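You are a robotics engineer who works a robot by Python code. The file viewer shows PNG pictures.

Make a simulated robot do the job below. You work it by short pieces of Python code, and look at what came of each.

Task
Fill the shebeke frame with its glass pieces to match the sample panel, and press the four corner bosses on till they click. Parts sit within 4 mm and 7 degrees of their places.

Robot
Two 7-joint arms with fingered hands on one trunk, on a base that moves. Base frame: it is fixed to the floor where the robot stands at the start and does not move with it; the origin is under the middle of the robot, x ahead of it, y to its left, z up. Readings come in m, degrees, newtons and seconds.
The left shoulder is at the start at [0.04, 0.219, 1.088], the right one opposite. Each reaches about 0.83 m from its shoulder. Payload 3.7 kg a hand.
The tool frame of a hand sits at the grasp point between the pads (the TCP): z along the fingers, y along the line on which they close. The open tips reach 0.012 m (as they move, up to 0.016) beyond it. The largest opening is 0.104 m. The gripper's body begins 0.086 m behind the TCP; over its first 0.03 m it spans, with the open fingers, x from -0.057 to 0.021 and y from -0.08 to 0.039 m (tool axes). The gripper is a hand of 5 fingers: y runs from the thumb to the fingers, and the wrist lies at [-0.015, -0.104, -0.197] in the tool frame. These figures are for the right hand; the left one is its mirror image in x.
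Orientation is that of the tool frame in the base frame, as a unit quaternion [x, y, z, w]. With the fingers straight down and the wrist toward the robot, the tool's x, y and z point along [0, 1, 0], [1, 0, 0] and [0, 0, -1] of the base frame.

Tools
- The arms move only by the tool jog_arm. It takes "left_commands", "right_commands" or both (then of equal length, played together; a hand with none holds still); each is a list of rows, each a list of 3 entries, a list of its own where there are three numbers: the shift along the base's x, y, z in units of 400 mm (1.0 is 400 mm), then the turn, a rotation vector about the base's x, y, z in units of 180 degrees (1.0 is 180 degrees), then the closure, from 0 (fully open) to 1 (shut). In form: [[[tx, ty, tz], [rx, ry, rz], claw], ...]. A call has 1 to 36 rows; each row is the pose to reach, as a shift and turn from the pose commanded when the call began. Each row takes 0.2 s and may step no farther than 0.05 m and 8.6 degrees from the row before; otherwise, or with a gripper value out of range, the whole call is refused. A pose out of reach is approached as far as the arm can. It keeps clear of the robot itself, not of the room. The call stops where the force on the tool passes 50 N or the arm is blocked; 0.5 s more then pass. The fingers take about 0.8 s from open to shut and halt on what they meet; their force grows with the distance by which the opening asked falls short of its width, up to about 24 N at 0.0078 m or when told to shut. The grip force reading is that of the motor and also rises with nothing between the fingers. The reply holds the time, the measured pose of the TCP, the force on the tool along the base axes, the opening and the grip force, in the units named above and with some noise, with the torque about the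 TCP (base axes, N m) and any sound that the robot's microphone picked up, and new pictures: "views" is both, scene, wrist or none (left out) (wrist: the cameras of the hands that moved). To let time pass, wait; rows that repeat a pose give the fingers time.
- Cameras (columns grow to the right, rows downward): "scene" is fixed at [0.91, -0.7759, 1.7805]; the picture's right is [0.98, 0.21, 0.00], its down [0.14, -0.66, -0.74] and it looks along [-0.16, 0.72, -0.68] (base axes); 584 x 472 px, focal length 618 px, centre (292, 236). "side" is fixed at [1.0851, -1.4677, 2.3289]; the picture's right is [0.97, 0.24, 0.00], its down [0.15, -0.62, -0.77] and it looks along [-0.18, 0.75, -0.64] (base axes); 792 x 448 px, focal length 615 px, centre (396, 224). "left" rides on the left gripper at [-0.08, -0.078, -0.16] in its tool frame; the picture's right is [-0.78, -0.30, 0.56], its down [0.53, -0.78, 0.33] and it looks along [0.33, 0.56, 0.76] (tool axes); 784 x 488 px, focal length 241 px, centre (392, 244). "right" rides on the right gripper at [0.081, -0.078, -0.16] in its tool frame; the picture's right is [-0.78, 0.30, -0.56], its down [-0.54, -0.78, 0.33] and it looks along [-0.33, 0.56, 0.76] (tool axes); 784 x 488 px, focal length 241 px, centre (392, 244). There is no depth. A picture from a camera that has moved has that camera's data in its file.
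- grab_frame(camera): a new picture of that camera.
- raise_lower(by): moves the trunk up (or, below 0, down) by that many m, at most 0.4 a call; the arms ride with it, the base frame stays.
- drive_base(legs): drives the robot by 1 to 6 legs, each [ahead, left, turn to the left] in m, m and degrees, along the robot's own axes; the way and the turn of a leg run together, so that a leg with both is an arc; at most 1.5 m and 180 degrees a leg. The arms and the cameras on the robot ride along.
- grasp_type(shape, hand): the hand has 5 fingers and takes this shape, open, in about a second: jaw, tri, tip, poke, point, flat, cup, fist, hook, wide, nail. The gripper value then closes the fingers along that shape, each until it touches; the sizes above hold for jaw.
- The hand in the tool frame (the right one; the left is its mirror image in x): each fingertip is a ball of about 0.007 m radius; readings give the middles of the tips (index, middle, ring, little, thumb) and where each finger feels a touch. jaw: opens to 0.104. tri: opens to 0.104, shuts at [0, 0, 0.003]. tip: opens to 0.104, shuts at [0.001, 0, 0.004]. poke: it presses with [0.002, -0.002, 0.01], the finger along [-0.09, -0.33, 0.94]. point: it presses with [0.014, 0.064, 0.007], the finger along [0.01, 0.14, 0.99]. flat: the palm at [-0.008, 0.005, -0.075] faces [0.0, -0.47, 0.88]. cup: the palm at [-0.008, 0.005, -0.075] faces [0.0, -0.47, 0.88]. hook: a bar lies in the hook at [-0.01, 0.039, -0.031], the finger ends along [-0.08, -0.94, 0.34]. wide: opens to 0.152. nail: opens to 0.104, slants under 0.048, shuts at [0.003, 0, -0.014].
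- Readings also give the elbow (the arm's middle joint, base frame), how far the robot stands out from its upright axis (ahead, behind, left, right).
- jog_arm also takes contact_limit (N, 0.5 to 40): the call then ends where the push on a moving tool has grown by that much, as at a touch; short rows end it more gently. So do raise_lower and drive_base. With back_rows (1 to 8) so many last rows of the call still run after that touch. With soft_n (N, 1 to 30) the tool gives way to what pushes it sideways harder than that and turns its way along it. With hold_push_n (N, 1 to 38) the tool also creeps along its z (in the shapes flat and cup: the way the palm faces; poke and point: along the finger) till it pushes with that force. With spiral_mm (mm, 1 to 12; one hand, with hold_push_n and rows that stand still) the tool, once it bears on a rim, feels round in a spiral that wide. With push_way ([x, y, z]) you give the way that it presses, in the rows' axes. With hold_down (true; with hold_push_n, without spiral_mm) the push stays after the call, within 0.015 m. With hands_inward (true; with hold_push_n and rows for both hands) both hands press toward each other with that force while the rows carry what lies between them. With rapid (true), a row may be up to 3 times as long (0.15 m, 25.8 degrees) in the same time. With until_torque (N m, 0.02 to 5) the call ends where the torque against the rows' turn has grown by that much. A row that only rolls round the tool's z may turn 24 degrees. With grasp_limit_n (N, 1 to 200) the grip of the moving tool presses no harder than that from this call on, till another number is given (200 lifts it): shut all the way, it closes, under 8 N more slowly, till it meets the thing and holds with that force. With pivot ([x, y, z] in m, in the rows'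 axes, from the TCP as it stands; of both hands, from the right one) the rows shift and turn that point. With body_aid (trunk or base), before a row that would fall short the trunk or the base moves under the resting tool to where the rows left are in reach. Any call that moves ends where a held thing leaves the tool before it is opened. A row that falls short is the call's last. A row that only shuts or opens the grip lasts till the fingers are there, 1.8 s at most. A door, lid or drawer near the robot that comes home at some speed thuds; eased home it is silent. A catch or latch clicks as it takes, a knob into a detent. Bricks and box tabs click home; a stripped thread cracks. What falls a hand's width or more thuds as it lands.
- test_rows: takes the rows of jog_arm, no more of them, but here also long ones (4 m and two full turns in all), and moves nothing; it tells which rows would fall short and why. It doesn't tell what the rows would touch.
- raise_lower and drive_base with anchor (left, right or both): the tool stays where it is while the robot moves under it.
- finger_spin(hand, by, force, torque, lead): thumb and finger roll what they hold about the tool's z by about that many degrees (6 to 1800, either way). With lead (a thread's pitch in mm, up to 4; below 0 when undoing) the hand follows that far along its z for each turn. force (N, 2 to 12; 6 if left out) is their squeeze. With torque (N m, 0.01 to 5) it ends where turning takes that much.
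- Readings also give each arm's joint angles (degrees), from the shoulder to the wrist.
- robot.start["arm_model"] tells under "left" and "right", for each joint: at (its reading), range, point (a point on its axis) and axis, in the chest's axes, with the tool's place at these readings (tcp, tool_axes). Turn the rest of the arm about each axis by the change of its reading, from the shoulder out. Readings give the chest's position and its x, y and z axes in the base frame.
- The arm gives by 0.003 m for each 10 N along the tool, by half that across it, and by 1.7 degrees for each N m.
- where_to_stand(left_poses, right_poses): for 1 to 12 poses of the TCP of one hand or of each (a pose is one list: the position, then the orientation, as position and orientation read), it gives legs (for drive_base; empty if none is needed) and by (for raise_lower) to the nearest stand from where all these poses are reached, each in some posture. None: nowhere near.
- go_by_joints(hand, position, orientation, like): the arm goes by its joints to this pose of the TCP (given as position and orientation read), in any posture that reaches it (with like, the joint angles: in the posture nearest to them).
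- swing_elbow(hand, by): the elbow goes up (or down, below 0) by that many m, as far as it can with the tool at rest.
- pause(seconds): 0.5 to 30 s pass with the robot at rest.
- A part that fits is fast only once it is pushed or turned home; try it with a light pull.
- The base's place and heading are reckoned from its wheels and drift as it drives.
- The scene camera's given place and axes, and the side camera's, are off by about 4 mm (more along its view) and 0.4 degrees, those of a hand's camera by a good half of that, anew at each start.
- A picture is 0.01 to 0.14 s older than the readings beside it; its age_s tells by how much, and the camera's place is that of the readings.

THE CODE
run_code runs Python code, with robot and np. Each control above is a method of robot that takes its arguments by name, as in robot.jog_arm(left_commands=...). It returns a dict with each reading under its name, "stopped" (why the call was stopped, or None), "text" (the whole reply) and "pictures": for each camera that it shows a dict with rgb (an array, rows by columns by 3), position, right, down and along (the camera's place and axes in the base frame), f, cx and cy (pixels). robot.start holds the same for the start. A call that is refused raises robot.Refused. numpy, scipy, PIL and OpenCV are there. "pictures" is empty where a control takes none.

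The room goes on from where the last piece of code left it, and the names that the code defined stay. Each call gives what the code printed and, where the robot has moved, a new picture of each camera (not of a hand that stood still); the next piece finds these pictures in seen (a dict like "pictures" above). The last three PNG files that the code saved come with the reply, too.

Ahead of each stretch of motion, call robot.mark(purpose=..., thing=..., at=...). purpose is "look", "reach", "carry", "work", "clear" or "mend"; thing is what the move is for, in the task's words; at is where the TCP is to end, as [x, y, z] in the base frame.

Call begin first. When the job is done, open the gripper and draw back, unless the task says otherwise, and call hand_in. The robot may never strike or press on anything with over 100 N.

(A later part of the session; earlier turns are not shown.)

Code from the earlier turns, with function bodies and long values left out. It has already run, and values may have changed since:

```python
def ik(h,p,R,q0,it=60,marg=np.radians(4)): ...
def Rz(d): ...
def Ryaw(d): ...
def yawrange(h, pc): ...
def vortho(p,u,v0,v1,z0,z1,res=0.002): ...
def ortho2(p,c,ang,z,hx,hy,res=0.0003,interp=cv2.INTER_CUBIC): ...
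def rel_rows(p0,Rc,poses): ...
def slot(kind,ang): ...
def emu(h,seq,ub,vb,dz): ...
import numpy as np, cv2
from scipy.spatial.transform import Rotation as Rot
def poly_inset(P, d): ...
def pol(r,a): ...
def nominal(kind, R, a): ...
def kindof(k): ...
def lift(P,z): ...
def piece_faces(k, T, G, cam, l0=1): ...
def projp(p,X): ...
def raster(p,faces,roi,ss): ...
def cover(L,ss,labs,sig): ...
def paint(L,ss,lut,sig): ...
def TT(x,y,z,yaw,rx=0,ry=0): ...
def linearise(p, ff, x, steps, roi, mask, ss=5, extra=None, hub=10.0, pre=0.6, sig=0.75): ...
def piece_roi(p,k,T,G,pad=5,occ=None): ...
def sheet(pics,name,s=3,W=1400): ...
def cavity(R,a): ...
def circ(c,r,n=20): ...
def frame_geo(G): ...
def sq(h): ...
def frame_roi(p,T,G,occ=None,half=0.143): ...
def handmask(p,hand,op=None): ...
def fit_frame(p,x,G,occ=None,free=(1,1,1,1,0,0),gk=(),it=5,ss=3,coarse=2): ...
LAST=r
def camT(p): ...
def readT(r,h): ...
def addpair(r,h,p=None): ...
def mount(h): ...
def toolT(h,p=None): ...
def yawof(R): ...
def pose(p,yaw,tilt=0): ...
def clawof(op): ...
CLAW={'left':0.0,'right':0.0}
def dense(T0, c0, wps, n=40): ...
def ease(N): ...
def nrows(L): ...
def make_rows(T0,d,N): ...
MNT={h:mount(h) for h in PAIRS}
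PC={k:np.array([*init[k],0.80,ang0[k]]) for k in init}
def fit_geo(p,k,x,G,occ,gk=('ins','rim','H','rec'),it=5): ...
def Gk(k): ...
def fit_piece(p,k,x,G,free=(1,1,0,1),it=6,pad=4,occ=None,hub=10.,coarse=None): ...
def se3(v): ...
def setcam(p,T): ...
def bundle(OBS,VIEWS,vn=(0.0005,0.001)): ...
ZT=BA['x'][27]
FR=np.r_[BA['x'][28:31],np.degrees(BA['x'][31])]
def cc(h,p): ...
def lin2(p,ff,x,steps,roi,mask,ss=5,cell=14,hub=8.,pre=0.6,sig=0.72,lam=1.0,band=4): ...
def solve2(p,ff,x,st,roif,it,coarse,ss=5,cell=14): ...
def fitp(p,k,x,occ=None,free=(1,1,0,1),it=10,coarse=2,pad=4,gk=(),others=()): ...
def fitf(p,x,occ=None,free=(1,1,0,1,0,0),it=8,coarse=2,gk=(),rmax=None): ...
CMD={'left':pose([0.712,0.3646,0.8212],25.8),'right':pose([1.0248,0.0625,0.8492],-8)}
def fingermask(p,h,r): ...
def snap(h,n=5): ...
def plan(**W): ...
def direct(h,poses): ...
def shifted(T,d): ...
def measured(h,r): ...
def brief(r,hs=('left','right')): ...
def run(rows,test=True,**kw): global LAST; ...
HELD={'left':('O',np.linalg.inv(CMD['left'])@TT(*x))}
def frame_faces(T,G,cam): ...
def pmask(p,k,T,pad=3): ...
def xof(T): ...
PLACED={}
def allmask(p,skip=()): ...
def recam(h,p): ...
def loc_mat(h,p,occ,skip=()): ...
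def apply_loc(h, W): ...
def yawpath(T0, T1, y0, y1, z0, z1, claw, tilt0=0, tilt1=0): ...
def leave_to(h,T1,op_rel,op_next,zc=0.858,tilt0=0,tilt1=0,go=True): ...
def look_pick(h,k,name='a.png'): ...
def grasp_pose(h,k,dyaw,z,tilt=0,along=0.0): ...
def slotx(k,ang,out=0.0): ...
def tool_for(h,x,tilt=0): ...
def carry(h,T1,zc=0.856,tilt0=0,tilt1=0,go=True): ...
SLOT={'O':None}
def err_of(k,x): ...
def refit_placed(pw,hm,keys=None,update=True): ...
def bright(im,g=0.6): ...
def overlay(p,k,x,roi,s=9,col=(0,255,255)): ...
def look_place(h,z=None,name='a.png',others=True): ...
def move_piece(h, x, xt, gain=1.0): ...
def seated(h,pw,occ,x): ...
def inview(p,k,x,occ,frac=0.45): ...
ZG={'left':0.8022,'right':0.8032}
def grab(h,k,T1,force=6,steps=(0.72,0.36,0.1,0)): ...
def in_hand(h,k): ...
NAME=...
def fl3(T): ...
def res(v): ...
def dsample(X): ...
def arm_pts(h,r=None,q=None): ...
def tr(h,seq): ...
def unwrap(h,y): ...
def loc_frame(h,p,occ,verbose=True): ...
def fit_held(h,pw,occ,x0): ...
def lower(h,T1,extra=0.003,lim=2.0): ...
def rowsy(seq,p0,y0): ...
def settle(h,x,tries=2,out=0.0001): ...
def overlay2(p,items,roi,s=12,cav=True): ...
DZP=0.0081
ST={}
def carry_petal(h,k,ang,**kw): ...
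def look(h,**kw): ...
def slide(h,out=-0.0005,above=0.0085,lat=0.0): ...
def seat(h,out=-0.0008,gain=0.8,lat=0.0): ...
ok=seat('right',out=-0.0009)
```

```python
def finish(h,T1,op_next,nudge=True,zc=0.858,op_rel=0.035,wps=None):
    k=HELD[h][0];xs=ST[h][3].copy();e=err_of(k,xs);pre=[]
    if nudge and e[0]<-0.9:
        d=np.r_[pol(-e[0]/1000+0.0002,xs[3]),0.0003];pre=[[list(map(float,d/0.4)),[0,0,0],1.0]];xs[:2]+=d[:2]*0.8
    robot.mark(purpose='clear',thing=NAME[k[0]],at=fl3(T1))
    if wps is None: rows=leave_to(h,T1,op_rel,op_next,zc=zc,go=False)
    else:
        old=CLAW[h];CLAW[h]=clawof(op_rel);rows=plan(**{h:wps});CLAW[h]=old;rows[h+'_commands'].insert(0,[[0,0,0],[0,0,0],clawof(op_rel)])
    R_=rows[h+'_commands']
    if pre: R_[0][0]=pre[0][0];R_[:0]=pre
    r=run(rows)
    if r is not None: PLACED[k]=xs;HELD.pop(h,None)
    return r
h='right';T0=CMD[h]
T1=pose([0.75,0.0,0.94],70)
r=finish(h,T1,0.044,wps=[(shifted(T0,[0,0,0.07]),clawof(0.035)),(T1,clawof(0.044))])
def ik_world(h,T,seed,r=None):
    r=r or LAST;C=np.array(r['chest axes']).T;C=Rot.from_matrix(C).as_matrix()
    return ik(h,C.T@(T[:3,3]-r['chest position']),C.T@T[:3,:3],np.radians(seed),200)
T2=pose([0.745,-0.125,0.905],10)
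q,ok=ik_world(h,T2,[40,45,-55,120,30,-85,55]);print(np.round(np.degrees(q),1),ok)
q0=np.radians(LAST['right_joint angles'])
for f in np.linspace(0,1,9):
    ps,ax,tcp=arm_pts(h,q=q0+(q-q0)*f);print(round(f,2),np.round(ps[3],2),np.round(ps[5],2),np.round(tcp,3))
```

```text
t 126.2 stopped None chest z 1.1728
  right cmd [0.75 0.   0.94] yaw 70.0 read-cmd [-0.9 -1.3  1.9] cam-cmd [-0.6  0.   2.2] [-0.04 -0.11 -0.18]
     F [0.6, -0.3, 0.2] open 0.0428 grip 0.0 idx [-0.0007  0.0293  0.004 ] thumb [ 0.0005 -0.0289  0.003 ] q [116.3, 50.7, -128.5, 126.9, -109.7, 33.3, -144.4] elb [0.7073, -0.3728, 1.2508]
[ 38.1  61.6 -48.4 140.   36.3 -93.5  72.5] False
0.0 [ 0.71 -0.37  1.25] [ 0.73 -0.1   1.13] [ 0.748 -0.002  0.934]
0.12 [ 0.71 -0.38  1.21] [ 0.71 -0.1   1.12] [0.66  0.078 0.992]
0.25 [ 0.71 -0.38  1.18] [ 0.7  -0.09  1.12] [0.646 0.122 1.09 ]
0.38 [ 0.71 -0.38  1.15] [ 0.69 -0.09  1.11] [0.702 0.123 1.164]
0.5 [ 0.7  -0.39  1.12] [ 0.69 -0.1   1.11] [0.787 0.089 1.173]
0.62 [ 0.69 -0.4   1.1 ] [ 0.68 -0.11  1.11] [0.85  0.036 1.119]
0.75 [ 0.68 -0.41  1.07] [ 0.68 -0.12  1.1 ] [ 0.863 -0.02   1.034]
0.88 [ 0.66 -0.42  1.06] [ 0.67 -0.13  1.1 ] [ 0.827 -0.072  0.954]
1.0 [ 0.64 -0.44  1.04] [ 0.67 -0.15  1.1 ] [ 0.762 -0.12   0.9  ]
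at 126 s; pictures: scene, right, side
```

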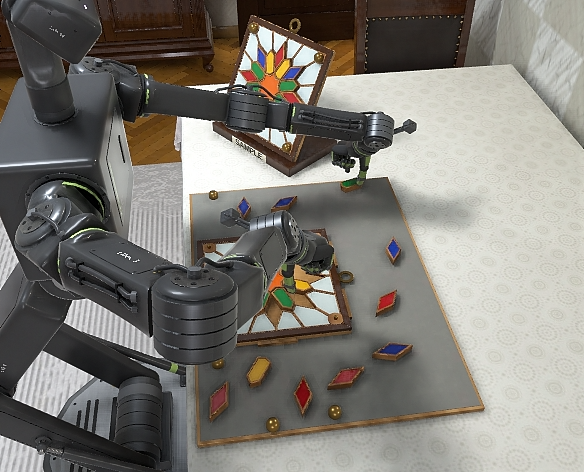

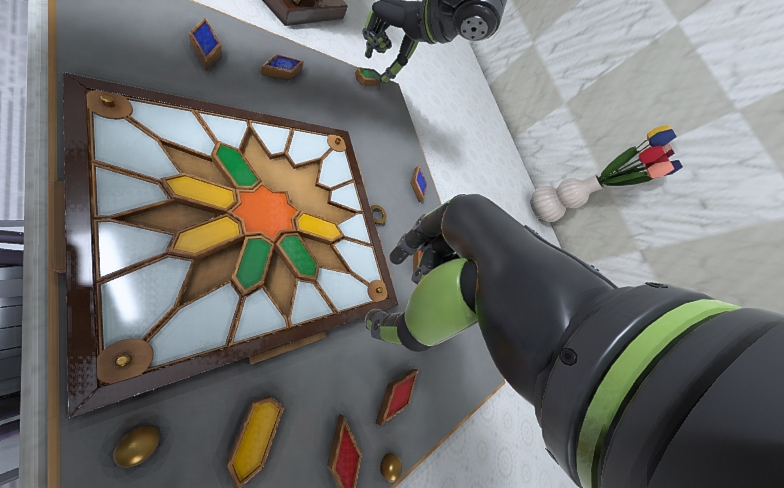

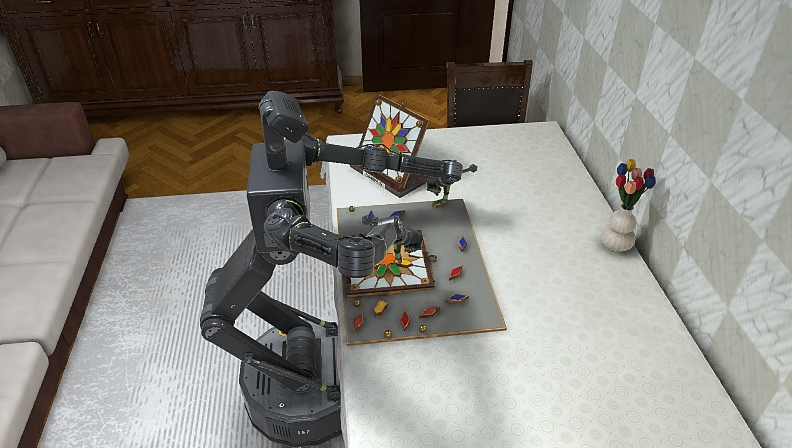

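```python
p,occ=snap('right',8);W,pic=loc_frame('right',p,occ);pw=setcam(p,W@camT(p));refit_placed(pw,occ);VB={'r_high':pw}
T2=pose([0.79,-0.12,0.885],35)
q,ok=ik_world(h,T2,[40,45,-55,120,30,-85,55]);print(np.round(np.degrees(q),1),ok)
robot.mark(purpose='reach',thing=NAME['Y'],at=fl3(T2))
try:
    r=robot.go_by_joints(hand='right',position=fl3(T2),orientation=[float(v) for v in Rot.from_matrix(T2[:3,:3]).as_quat()],like=[float(v) for v in np.degrees(q)])
    LAST=r;CMD['right']=T2.copy();brief(r,['right'])
except robot.Refused as e: print('refused',e)
```

```text
frame seen off by [-0.67  0.17 -0.67] [ 0.19 -0.04  0.13] rms 5.8
   laid O out/left/turn [-1.06  0.87 -0.03] was [-1.03  0.75 -0.04] rms 5.1
   laid G3 out/left/turn [ 0.25  0.22 -0.45] was [ 0.43  0.21 -0.87] rms 5.8
   laid G4 out/left/turn [ 0.45  0.31 -0.09] was [ 0.68  0.25 -0.4 ] rms 5.5
   laid G2 out/left/turn [ 1.34 -0.41  0.34] was [ 1.2  -0.2   0.36] rms 7.3
   laid Y4 out/left/turn [ 0.47 -0.36  0.38] was [ 0.72 -0.29  0.03] rms 4.4
   laid Y1 out/left/turn [ 1.04 -0.43 -0.21] was [ 0.83 -0.34 -0.12] rms 4.7
   laid Y2 out/left/turn [-0.25  1.03 -2.04] was [-0.14  0.31  0.62] rms 6.3
[ 34.   70.3 -46.1 131.8  46.1 -65.1  44. ] True
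t 130.6 stopped None chest z 1.1739
  right cmd [ 0.79  -0.12   0.885] yaw 35.0 read-cmd [ 0.1 -0.9  0.2] cam-cmd [ 0.7 -0.6 -0.2] [0.12 0.27 0.15]
     F [-0.3, -0.2, 0.0] open 0.0428 grip 0.1 idx [-0.0007  0.0293  0.004 ] thumb [ 0.0005 -0.0289  0.003 ] q [31.5, 70.0, -44.9, 131.4, 45.2, -64.3, 43.6] elb [0.6092, -0.4694, 1.0695]
at 131 s; pictures: scene, right, side
```

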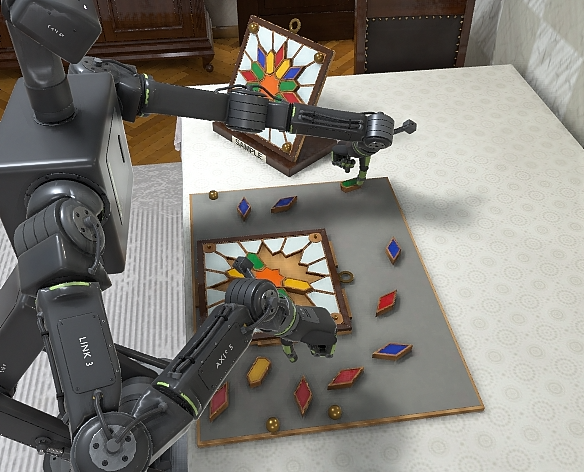

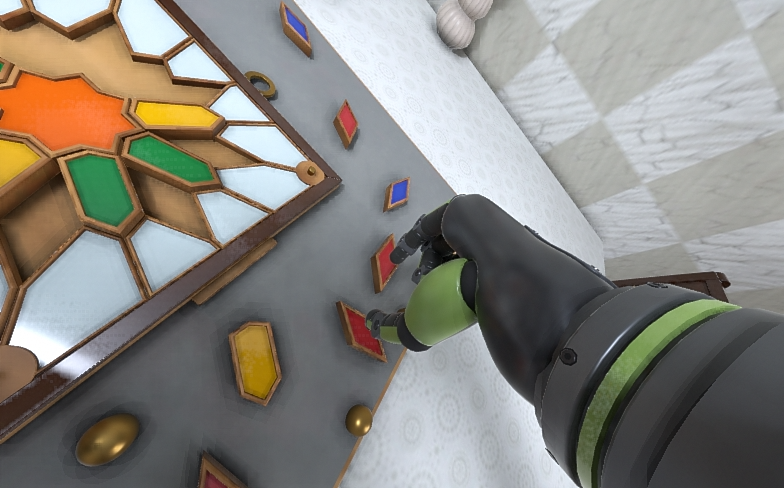

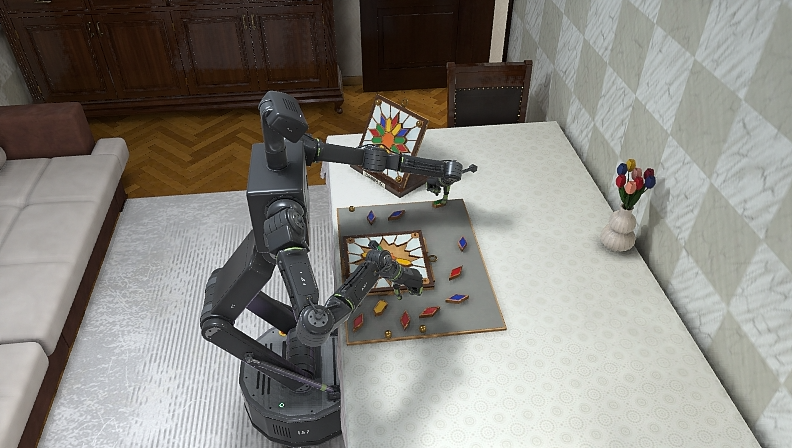

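```python
p,occ=snap('right',8);W,pic=loc_frame('right',p,occ);pw=setcam(p,W@camT(p));refit_placed(pw,occ,keys=['Y2','G4','G3','O']);apply_loc('right',W);VB['r_mid']=pw
h='left';p,occ=snap(h,8)
xg,rms,pic,A=fitp(p,'G1',[0.7776,0.4807,ZT,37.9],occ);xz,rmz,pic,A=fitp(p,'G1',xg,occ,free=(1,1,1,1),coarse=0);print(xg,rms,xz,rmz)
CMD[h][:2,3]+=PC['G1'][:2]-xg[:2];PC['G1'][3]=xg[3]
T1=grasp_pose(h,'G1',90,ZG[h],along=0.0005);c=CLAW[h]
robot.mark(purpose='reach',thing=NAME['G'],at=fl3(T1))
zs=[0.822,0.815,0.810,0.807,0.8055,0.804,0.803,0.802,0.801,0.800,0.799,0.798,0.797,0.796]
r=run(direct(h,[(shifted(T1,[0,0,z-T1[2,3]]),c) for z in zs]),contact_limit=2.0)
print(CMD[h][2,3]);CMD[h]=shifted(T1,[0,0,0.8007-T1[2,3]])
p,occ=snap(h,8);xg,rms,pic,A=fitp(p,'G1',PC['G1'],occ);xz,rmz,pic2,A=fitp(p,'G1',xg,occ,free=(1,1,1,1),coarse=0);print(xg,rms,xz,rmz,PC['G1']);sheet([pic],'a.png',5)
```

```text
frame seen off by [0.41 0.11 0.15] [-0.18 -0.38 -0.11] rms 7.1
   laid Y2 out/left/turn [-0.54  0.83 -2.16] was [-0.25  1.03 -2.04] rms 6.0
   laid G4 out/left/turn [ 0.41  0.11 -0.11] was [ 0.45  0.31 -0.09] rms 5.5
   laid G3 out/left/turn [ 0.28  0.25 -0.9 ] was [ 0.25  0.22 -0.45] rms 6.3
   laid O out/left/turn [-0.99  0.73  0.09] was [-1.06  0.87 -0.03] rms 6.1
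[ 0.77797345  0.48171416  0.80282328 37.84755421] 5.4932446827313886 [ 0.77892081  0.48163354  0.80439919 38.22028373] 5.56225471539025
t 133.2 stopped stopped in row 10 (left hand): the force on the tool changed by as much as was asked; the commanded pose now lies on the row's line, as far along as the tool got chest z 1.1739
  left cmd [0.779  0.4835 0.8022] yaw 127.8 read-cmd [-0.1 -1.1  1. ] cam-cmd [ 0.1  1.1 -1. ] [ 0.05 -0.03 -0.04]
     F [-0.6, 1.4, 0.6] open 0.0414 grip 0.1 idx [-0.0001  0.028   0.0038] thumb [ 0.0006 -0.03    0.0026] q [67.0, 11.2, -60.2, 26.8, 25.8, -99.9, 119.9] elb [0.5472, 0.3334, 1.0491]
  > left_touch: [-, -, -, -, [-0.0041, -0.0333, 0.0114]]
  > stopped in row 10 (left hand): the force on the tool changed by as much as was asked; the commanded pose now lies on the row's line, as far along as the tool got
0.8021543743985808
[ 0.78361518  0.48399499  0.80282328 38.87661805] 3.7065381952162535 [ 0.78225522  0.48447274  0.80024039 38.87694647] 3.629820967503965 [ 0.78195895  0.48455366  0.80282328 37.84755421]
at 133 s; pictures: scene, left, side, a.png
```

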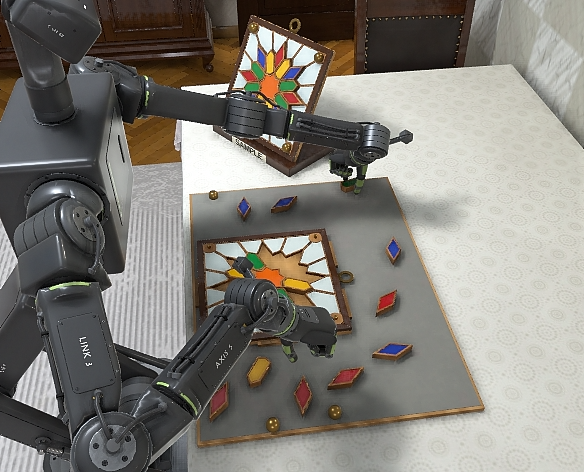

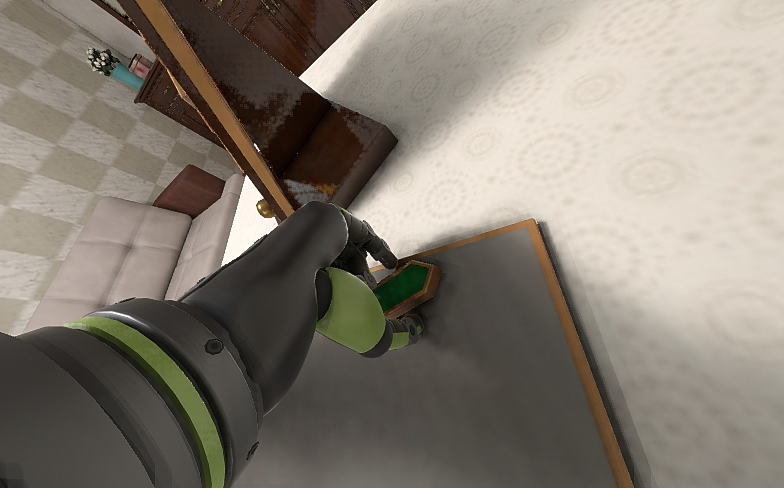

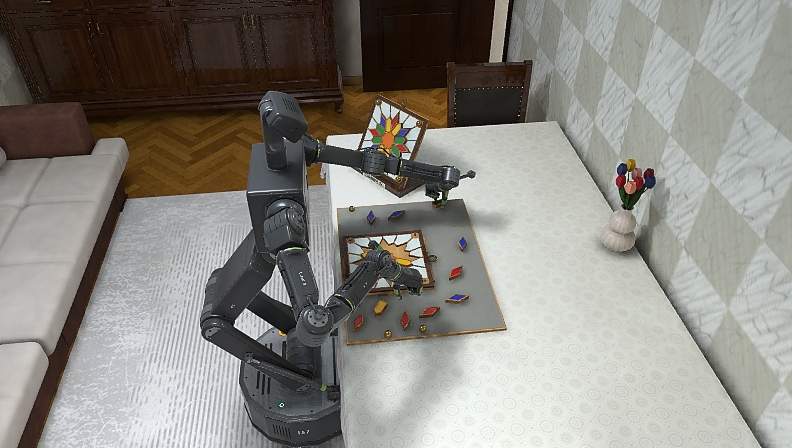

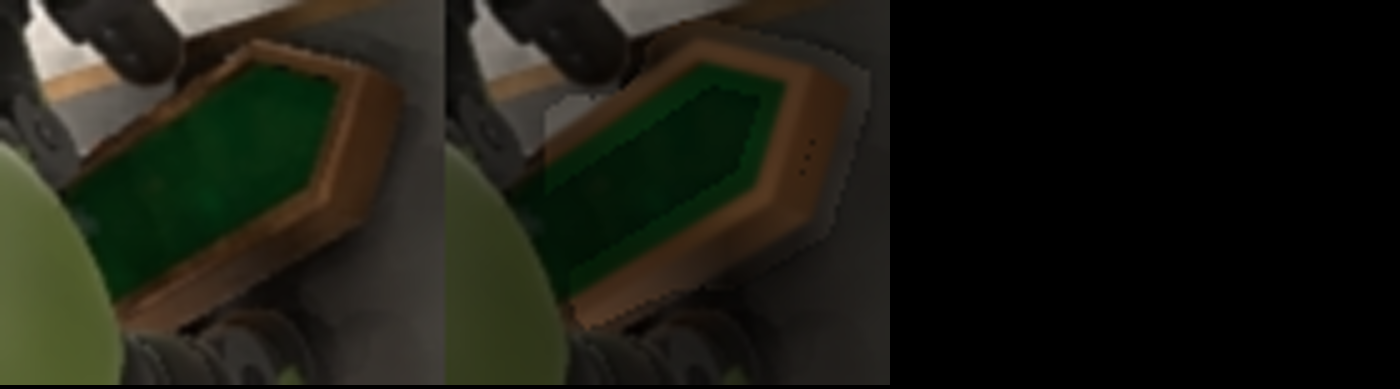

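```python
PC['G1']=xg.copy();PC['G1'][3]=38.4
T1=grasp_pose(h,'G1',90,ZG[h],along=0.0003)
grab(h,'G1',T1,steps=(0,))
k='G1';SLOT[k]=67.5;xh=slotx(k,67.5,0.007);xh[2]+=0.012
Te=tool_for(h,xh);ye=unwrap(h,yawof(Te[:3,:3]));ys=yawof(CMD[h][:3,:3]);print(ys,ye)
if ye>0: ye-=360
pm=np.r_[(CMD[h][:2,3]+Te[:2,3])/2,0.86];ym=(ys+ye)/2
wA=[(pose([*CMD[h][:2,3],0.856],ys-8),1),(pose([*(CMD[h][:2,3]+pm[:2])/2,0.86],(ys+ym)/2),1),(pose(pm,ym),1)]
wB=[(pose([*(Te[:2,3]+pm[:2])/2,0.86],(ye+ym)/2),1),(pose([*Te[:2,3],0.856],ye+8),1),(Te,1)]
rows=plan(left=wA);print(len(rows['left_commands']),robot.test_rows(**rows)['text'][:200])
for T,_ in wA+wB:
    P_=np.array([[0.015,-0.104,-0.197],[-0.08,-0.078,-0.16]])@T[:3,:3].T+T[:3,3];print(np.round(P_,2).tolist(),np.round(dsample(P_),2))
print('right cam',np.round((CMD['right']@MNT['right'])[:3,3],2),np.round(arm_pts('right')[0][5],2))
```

```text
t 134.4 stopped None chest z 1.1739
  left cmd [0.7839 0.4842 0.8022] yaw 128.4 read-cmd [-3.2 -1.8  1.6] cam-cmd [-2.7 -1.4  0.6] [ 0.21  0.51 -0.16]
     F [0.7, 0.3, 0.4] open 0.0252 grip 5.7 idx [-0.0008  0.0172  0.0033] thumb [-0.0005 -0.0226  0.0033] q [67.7, 10.0, -60.2, 24.4, 25.7, -99.3, 119.8] elb [0.5511, 0.3294, 1.0565]
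  > left_touch: [[0.0003, 0.0132, 0.004], -, -, -, [0.0, -0.0182, 0.0035]]
  by [] hand is off by [0. 0. 0.] [0. 0. 0.] res None
  held G1 shift on closing [ 1.88 -2.5 ] 0.67 in tool [ 0.38 -3.13 -0.62] rms 3.7
128.4 -182.54051376454845
23 every row is in reach
left fingertips at the last pose, as now bent (base frame): [[0.733, 0.317, 0.859], [0.718, 0.334, 0.913], [0.723, 0.35, 0.921], [0.727, 0.36, 0.927], [0.697, 0.335, 0.859]]
[[0.82, 0.39, 1.05], [0.89, 0.46, 1.02]] [0.27 0.27]
[[0.68, 0.33, 1.06], [0.77, 0.29, 1.02]] [0.27 0.31]
[[0.64, 0.39, 1.06], [0.62, 0.29, 1.02]] [0.22 0.29]
[[0.73, 0.34, 1.06], [0.63, 0.34, 1.02]] [0.27 0.24]
[[0.76, 0.16, 1.05], [0.73, 0.26, 1.02]] [0.44 0.33]
[[0.76, 0.15, 1.02], [0.74, 0.24, 0.98]] [0.44 0.34]
right cam [ 0.68 -0.1   1.04] [ 0.71 -0.19  1.08]
at 134 s; pictures: scene, left, side, a.png
```

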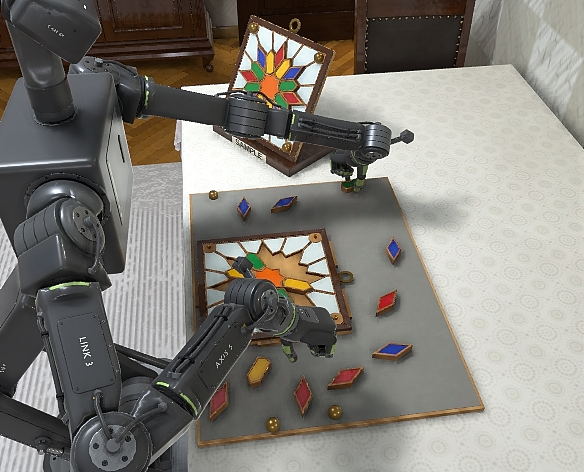

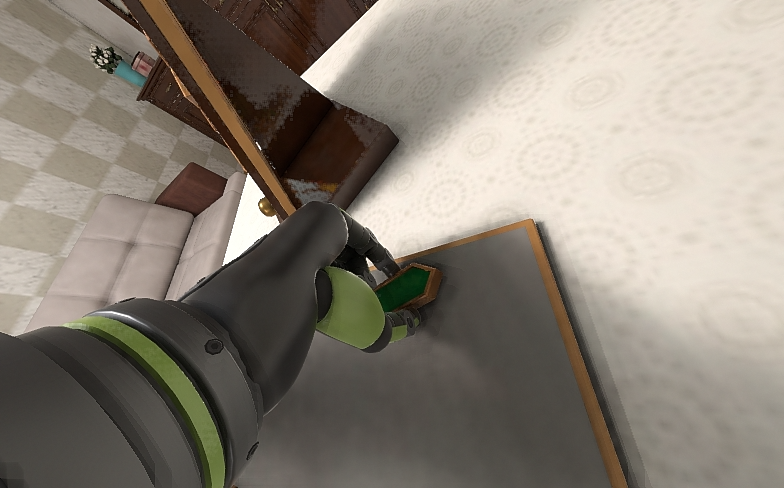

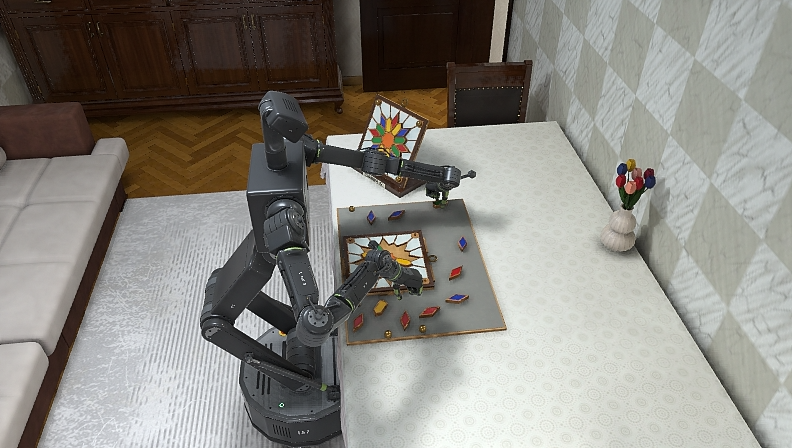

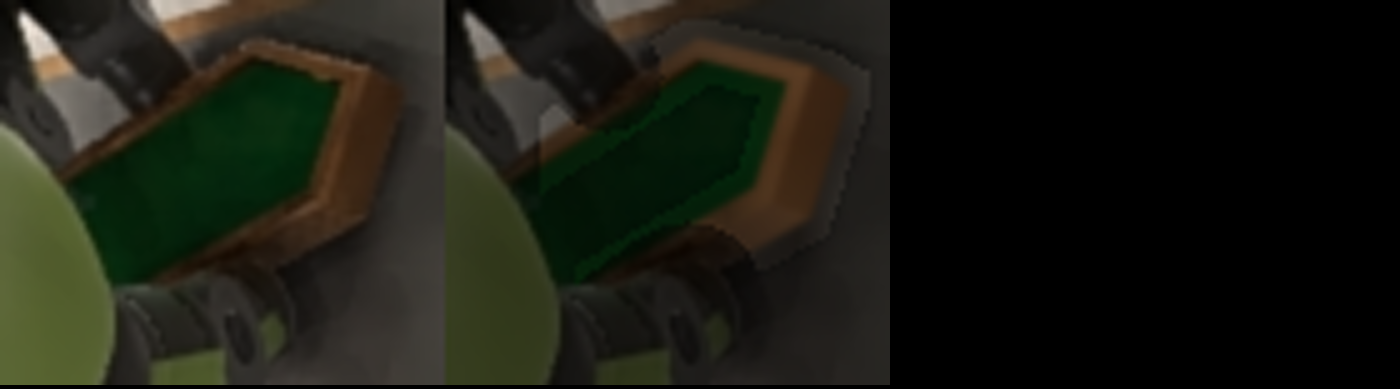

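```python
import inspect
robot.mark(purpose='carry',thing=NAME['G'],at=fl3(Te))
r=run(plan(left=wA))
if r is not None and not r['stopped']:
    r=run(plan(left=wB))
    if r is not None and not r['stopped']:
        x=look('left')
```

```text
t 139.5 stopped None chest z 1.1744
  left cmd [0.7214 0.3263 0.86  ] yaw -27.1 read-cmd [-3.2 -1.9  3.5] cam-cmd [-4.  -0.9  1.9] [-0.09 -0.42 -0.05]
     F [1.1, -0.9, -0.2] open 0.0237 grip 5.7 idx [-0.0009  0.0172  0.0039] thumb [-0.0014 -0.0221  0.0033] q [59.9, 57.2, -72.3, 103.9, 74.3, -48.6, -3.0] elb [0.3555, 0.4883, 1.0784]
  > left_touch: [[-0.0011, 0.0128, 0.0045], -, -, -, [-0.001, -0.0167, 0.0028]]
t 144.5 stopped None chest z 1.1744
  left cmd [0.6589 0.1685 0.8241] yaw 177.5 read-cmd [-2.7 -1.9  2.9] cam-cmd [-1.8 -1.4  2.9] [0.05 0.31 0.24]
     F [0.2, 0.3, -0.5] open 0.0236 grip 6.2 idx [-0.0009  0.0172  0.0039] thumb [-0.0014 -0.0221  0.0033] q [76.0, 13.1, -98.0, 79.0, 104.9, -103.2, -134.2] elb [0.5558, 0.3459, 1.0903]
  > left_touch: [[-0.0014, 0.0135, 0.0037], -, -, -, [-0.0017, -0.0164, 0.0027]]
  frame seen off by [ 1.84  0.21 -0.5 ] [-0.31 -0.01 -0.36] rms 7.4
  held G1 out/left/turn [7.3  3.03 0.31] above seat 12.4 lowest over white 6.0 | vs grasp [-0.92  0.57] [0.   0.35] rms 6.0
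   laid G4 out/left/turn [ 1.05 -0.36 -0.1 ] was [ 0.41  0.11 -0.11] rms 4.7
   laid Y2 out/left/turn [-0.56  0.42 -1.59] was [-0.54  0.83 -2.16] rms 6.1
at 144 s; pictures: scene, left, side, a.png
```

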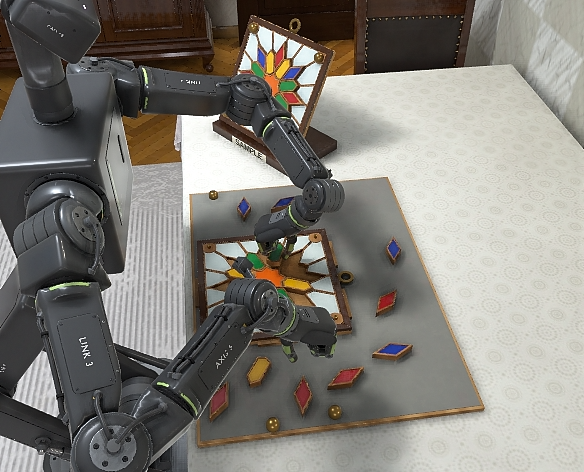

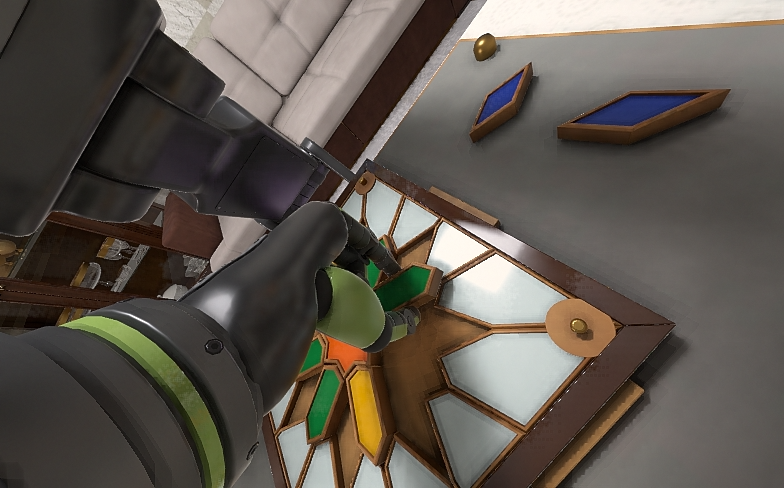

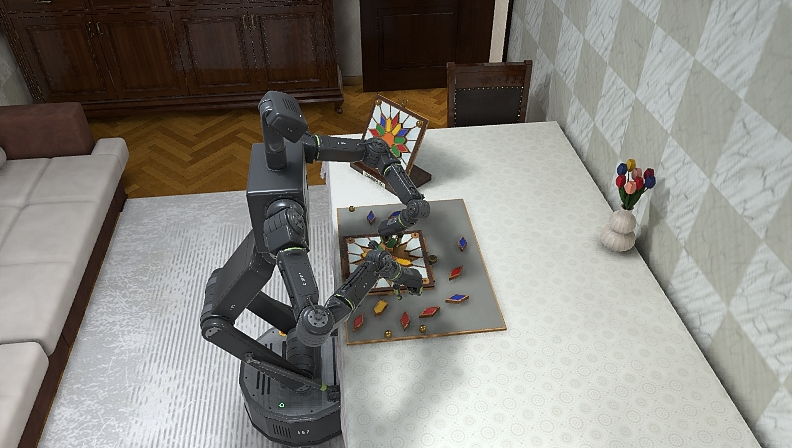

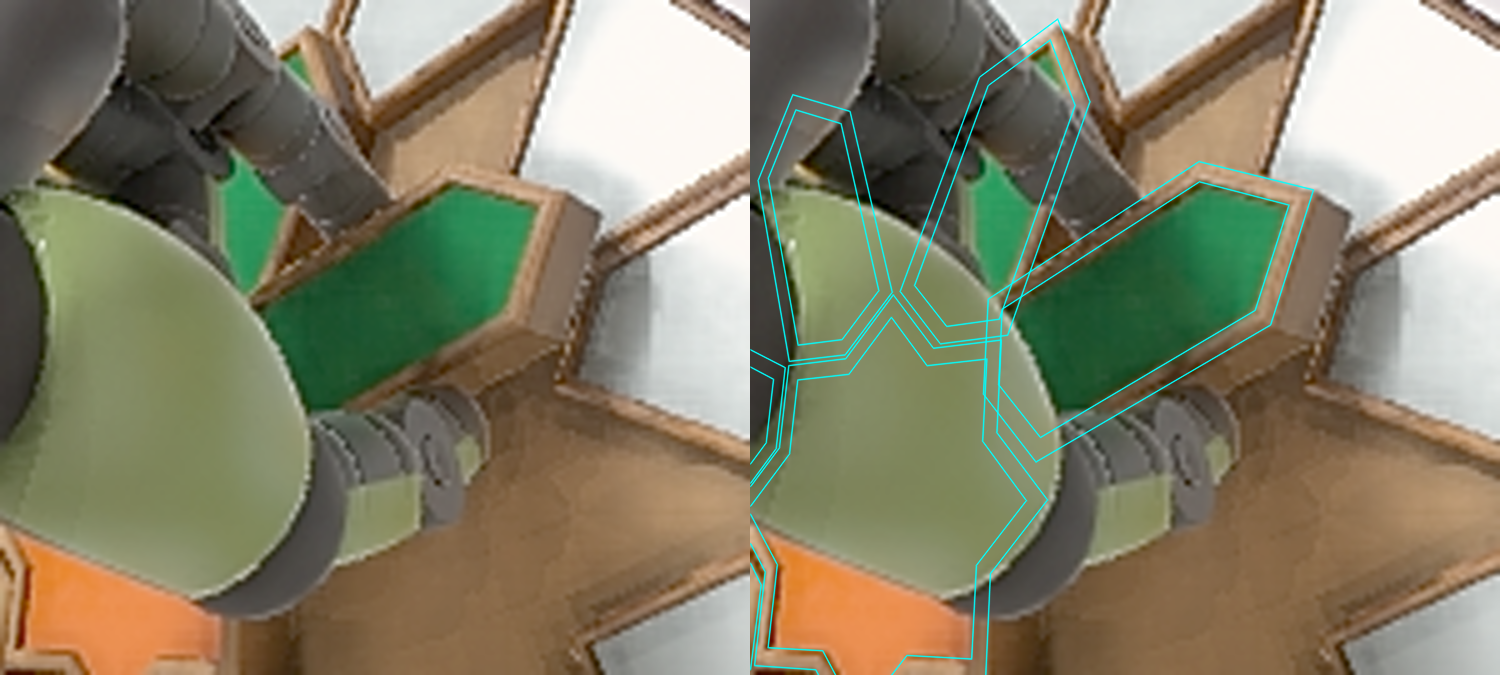

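```python
x=slide('left')
```

```text
t 145.6 stopped None chest z 1.1744
  left cmd [0.6595 0.1604 0.8206] yaw 177.5 read-cmd [-1.  -2.2  2.1] cam-cmd [-0.4 -0.3  1.1] [ 0.02  0.38 -0.39]
     F [-1.0, 0.0, -1.1] open 0.0236 grip 5.9 idx [-0.0009  0.0172  0.0039] thumb [-0.0014 -0.0221  0.0033] q [75.4, 11.5, -98.0, 77.4, 104.5, -103.2, -134.5] elb [0.5607, 0.3366, 1.086]
  > left_touch: [[-0.0015, 0.0131, 0.0043], -, -, -, [-0.0007, -0.0167, 0.0021]]
  frame seen off by [ 0.34 -0.35 -0.09] [ 0.18 -0.05 -0.38] rms 6.9
  held G1 out/left/turn [-0.24  0.14 -0.18] above seat 8.5 lowest over white 1.9 | vs grasp [-1.01  0.48] [0.   0.76] rms 4.9
   laid G4 out/left/turn [ 1.07 -0.42 -0.3 ] was [ 1.05 -0.36 -0.1 ] rms 5.1
   laid Y2 out/left/turn [-0.59  0.36 -1.65] was [-0.56  0.42 -1.59] rms 5.8
at 146 s; pictures: scene, left, side, a.png
```

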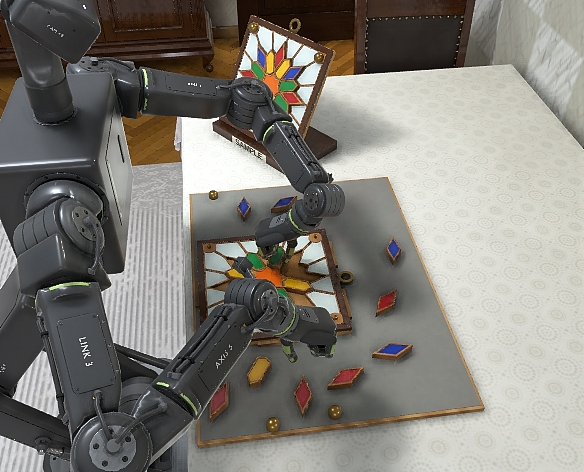

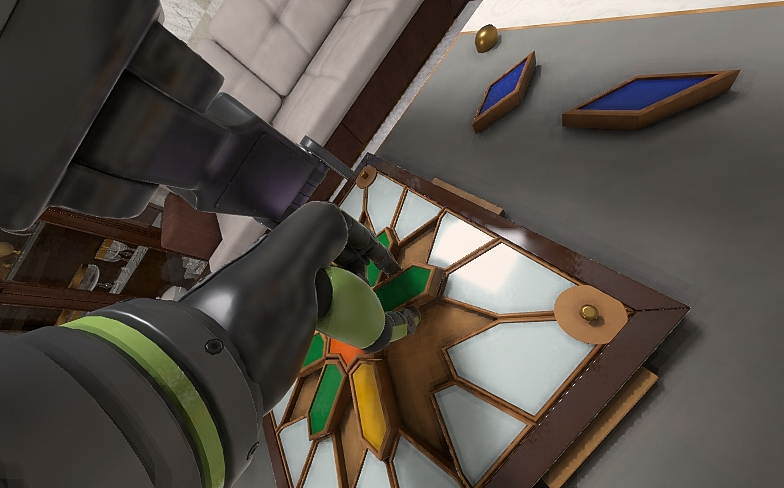

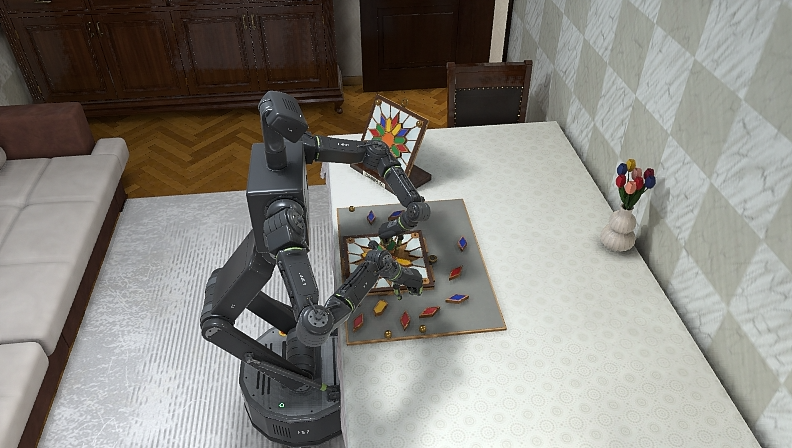

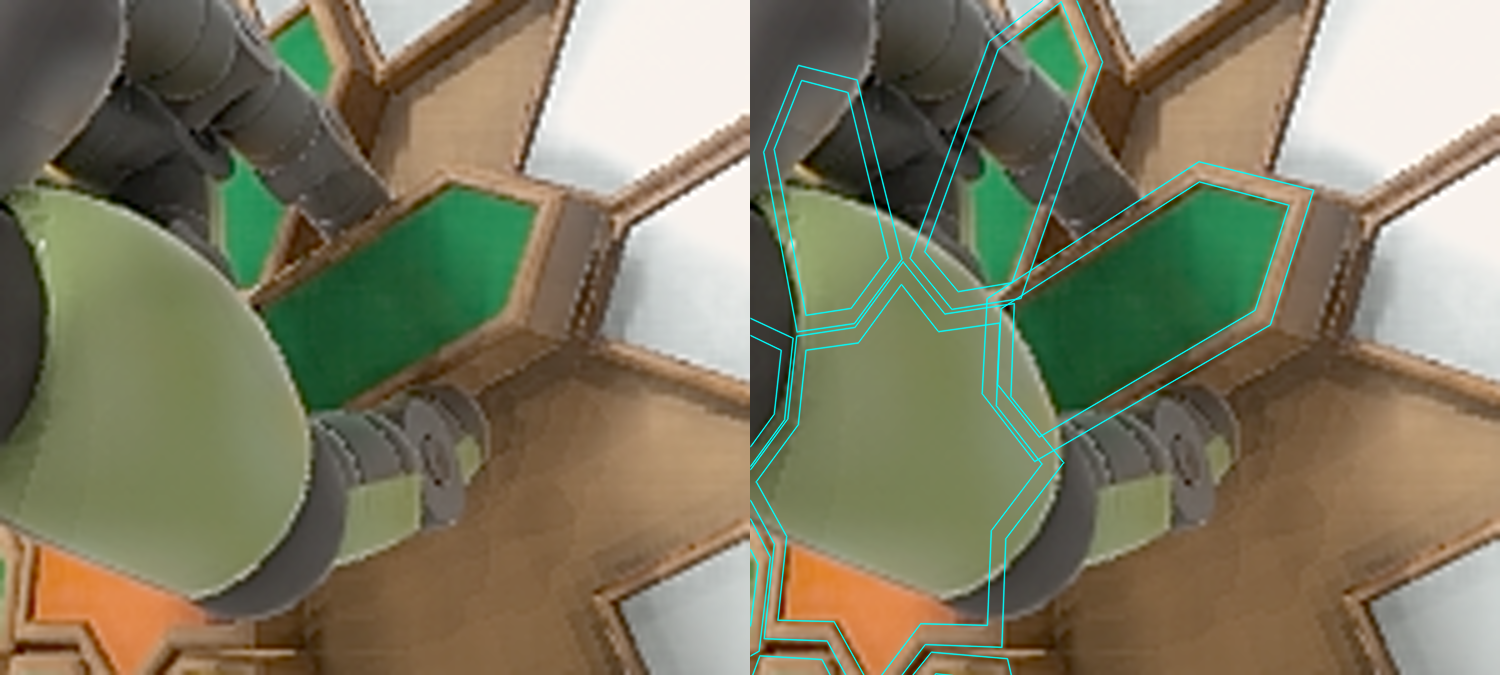

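```python
print(seat('left',out=-0.0006))
```

```text
t 147.8 stopped stopped in row 9 (left hand): the force on the tool changed by as much as was asked; the commanded pose now lies on the row's line, as far along as the tool got chest z 1.1744
  left cmd [0.6592 0.1592 0.8133] yaw 177.2 read-cmd [ 0.6 -1.2  1.2] cam-cmd [-0.6  1.2 -1.2] [ 0.   -0.1  -0.05]
     F [-0.6, -0.7, 0.8] open 0.0235 grip 5.9 idx [-0.001   0.0182  0.0037] thumb [-0.0014 -0.0221  0.0033] q [74.6, 11.1, -98.3, 76.4, 103.7, -102.7, -135.2] elb [0.5593, 0.3376, 1.0803]
  > left_touch: [[-0.0016, 0.013, 0.0035], -, -, -, [-0.0001, -0.0171, 0.0027]]
  > stopped in row 9 (left hand): the force on the tool changed by as much as was asked; the commanded pose now lies on the row's line, as far along as the tool got
  frame seen off by [ 0.03 -0.27  1.39] [ 0.17 -0.16 -0.29] rms 7.0
  held G1 out/left/turn [-0.05 -0.1  -0.21] above seat -0.2 lowest over white -6.6 | vs grasp [-1.06  0.7 ] [ 0.   -0.56] rms 5.8
   laid G4 out/left/turn [ 0.9  -0.41 -0.11] was [ 1.07 -0.42 -0.3 ] rms 4.9
   laid Y2 out/left/turn [-0.63  0.39 -1.78] was [-0.59  0.36 -1.65] rms 5.7
  as seated [-0.16 -0.12 -0.08] rms 5.1
True
at 148 s; pictures: scene, left, side, a.png
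```

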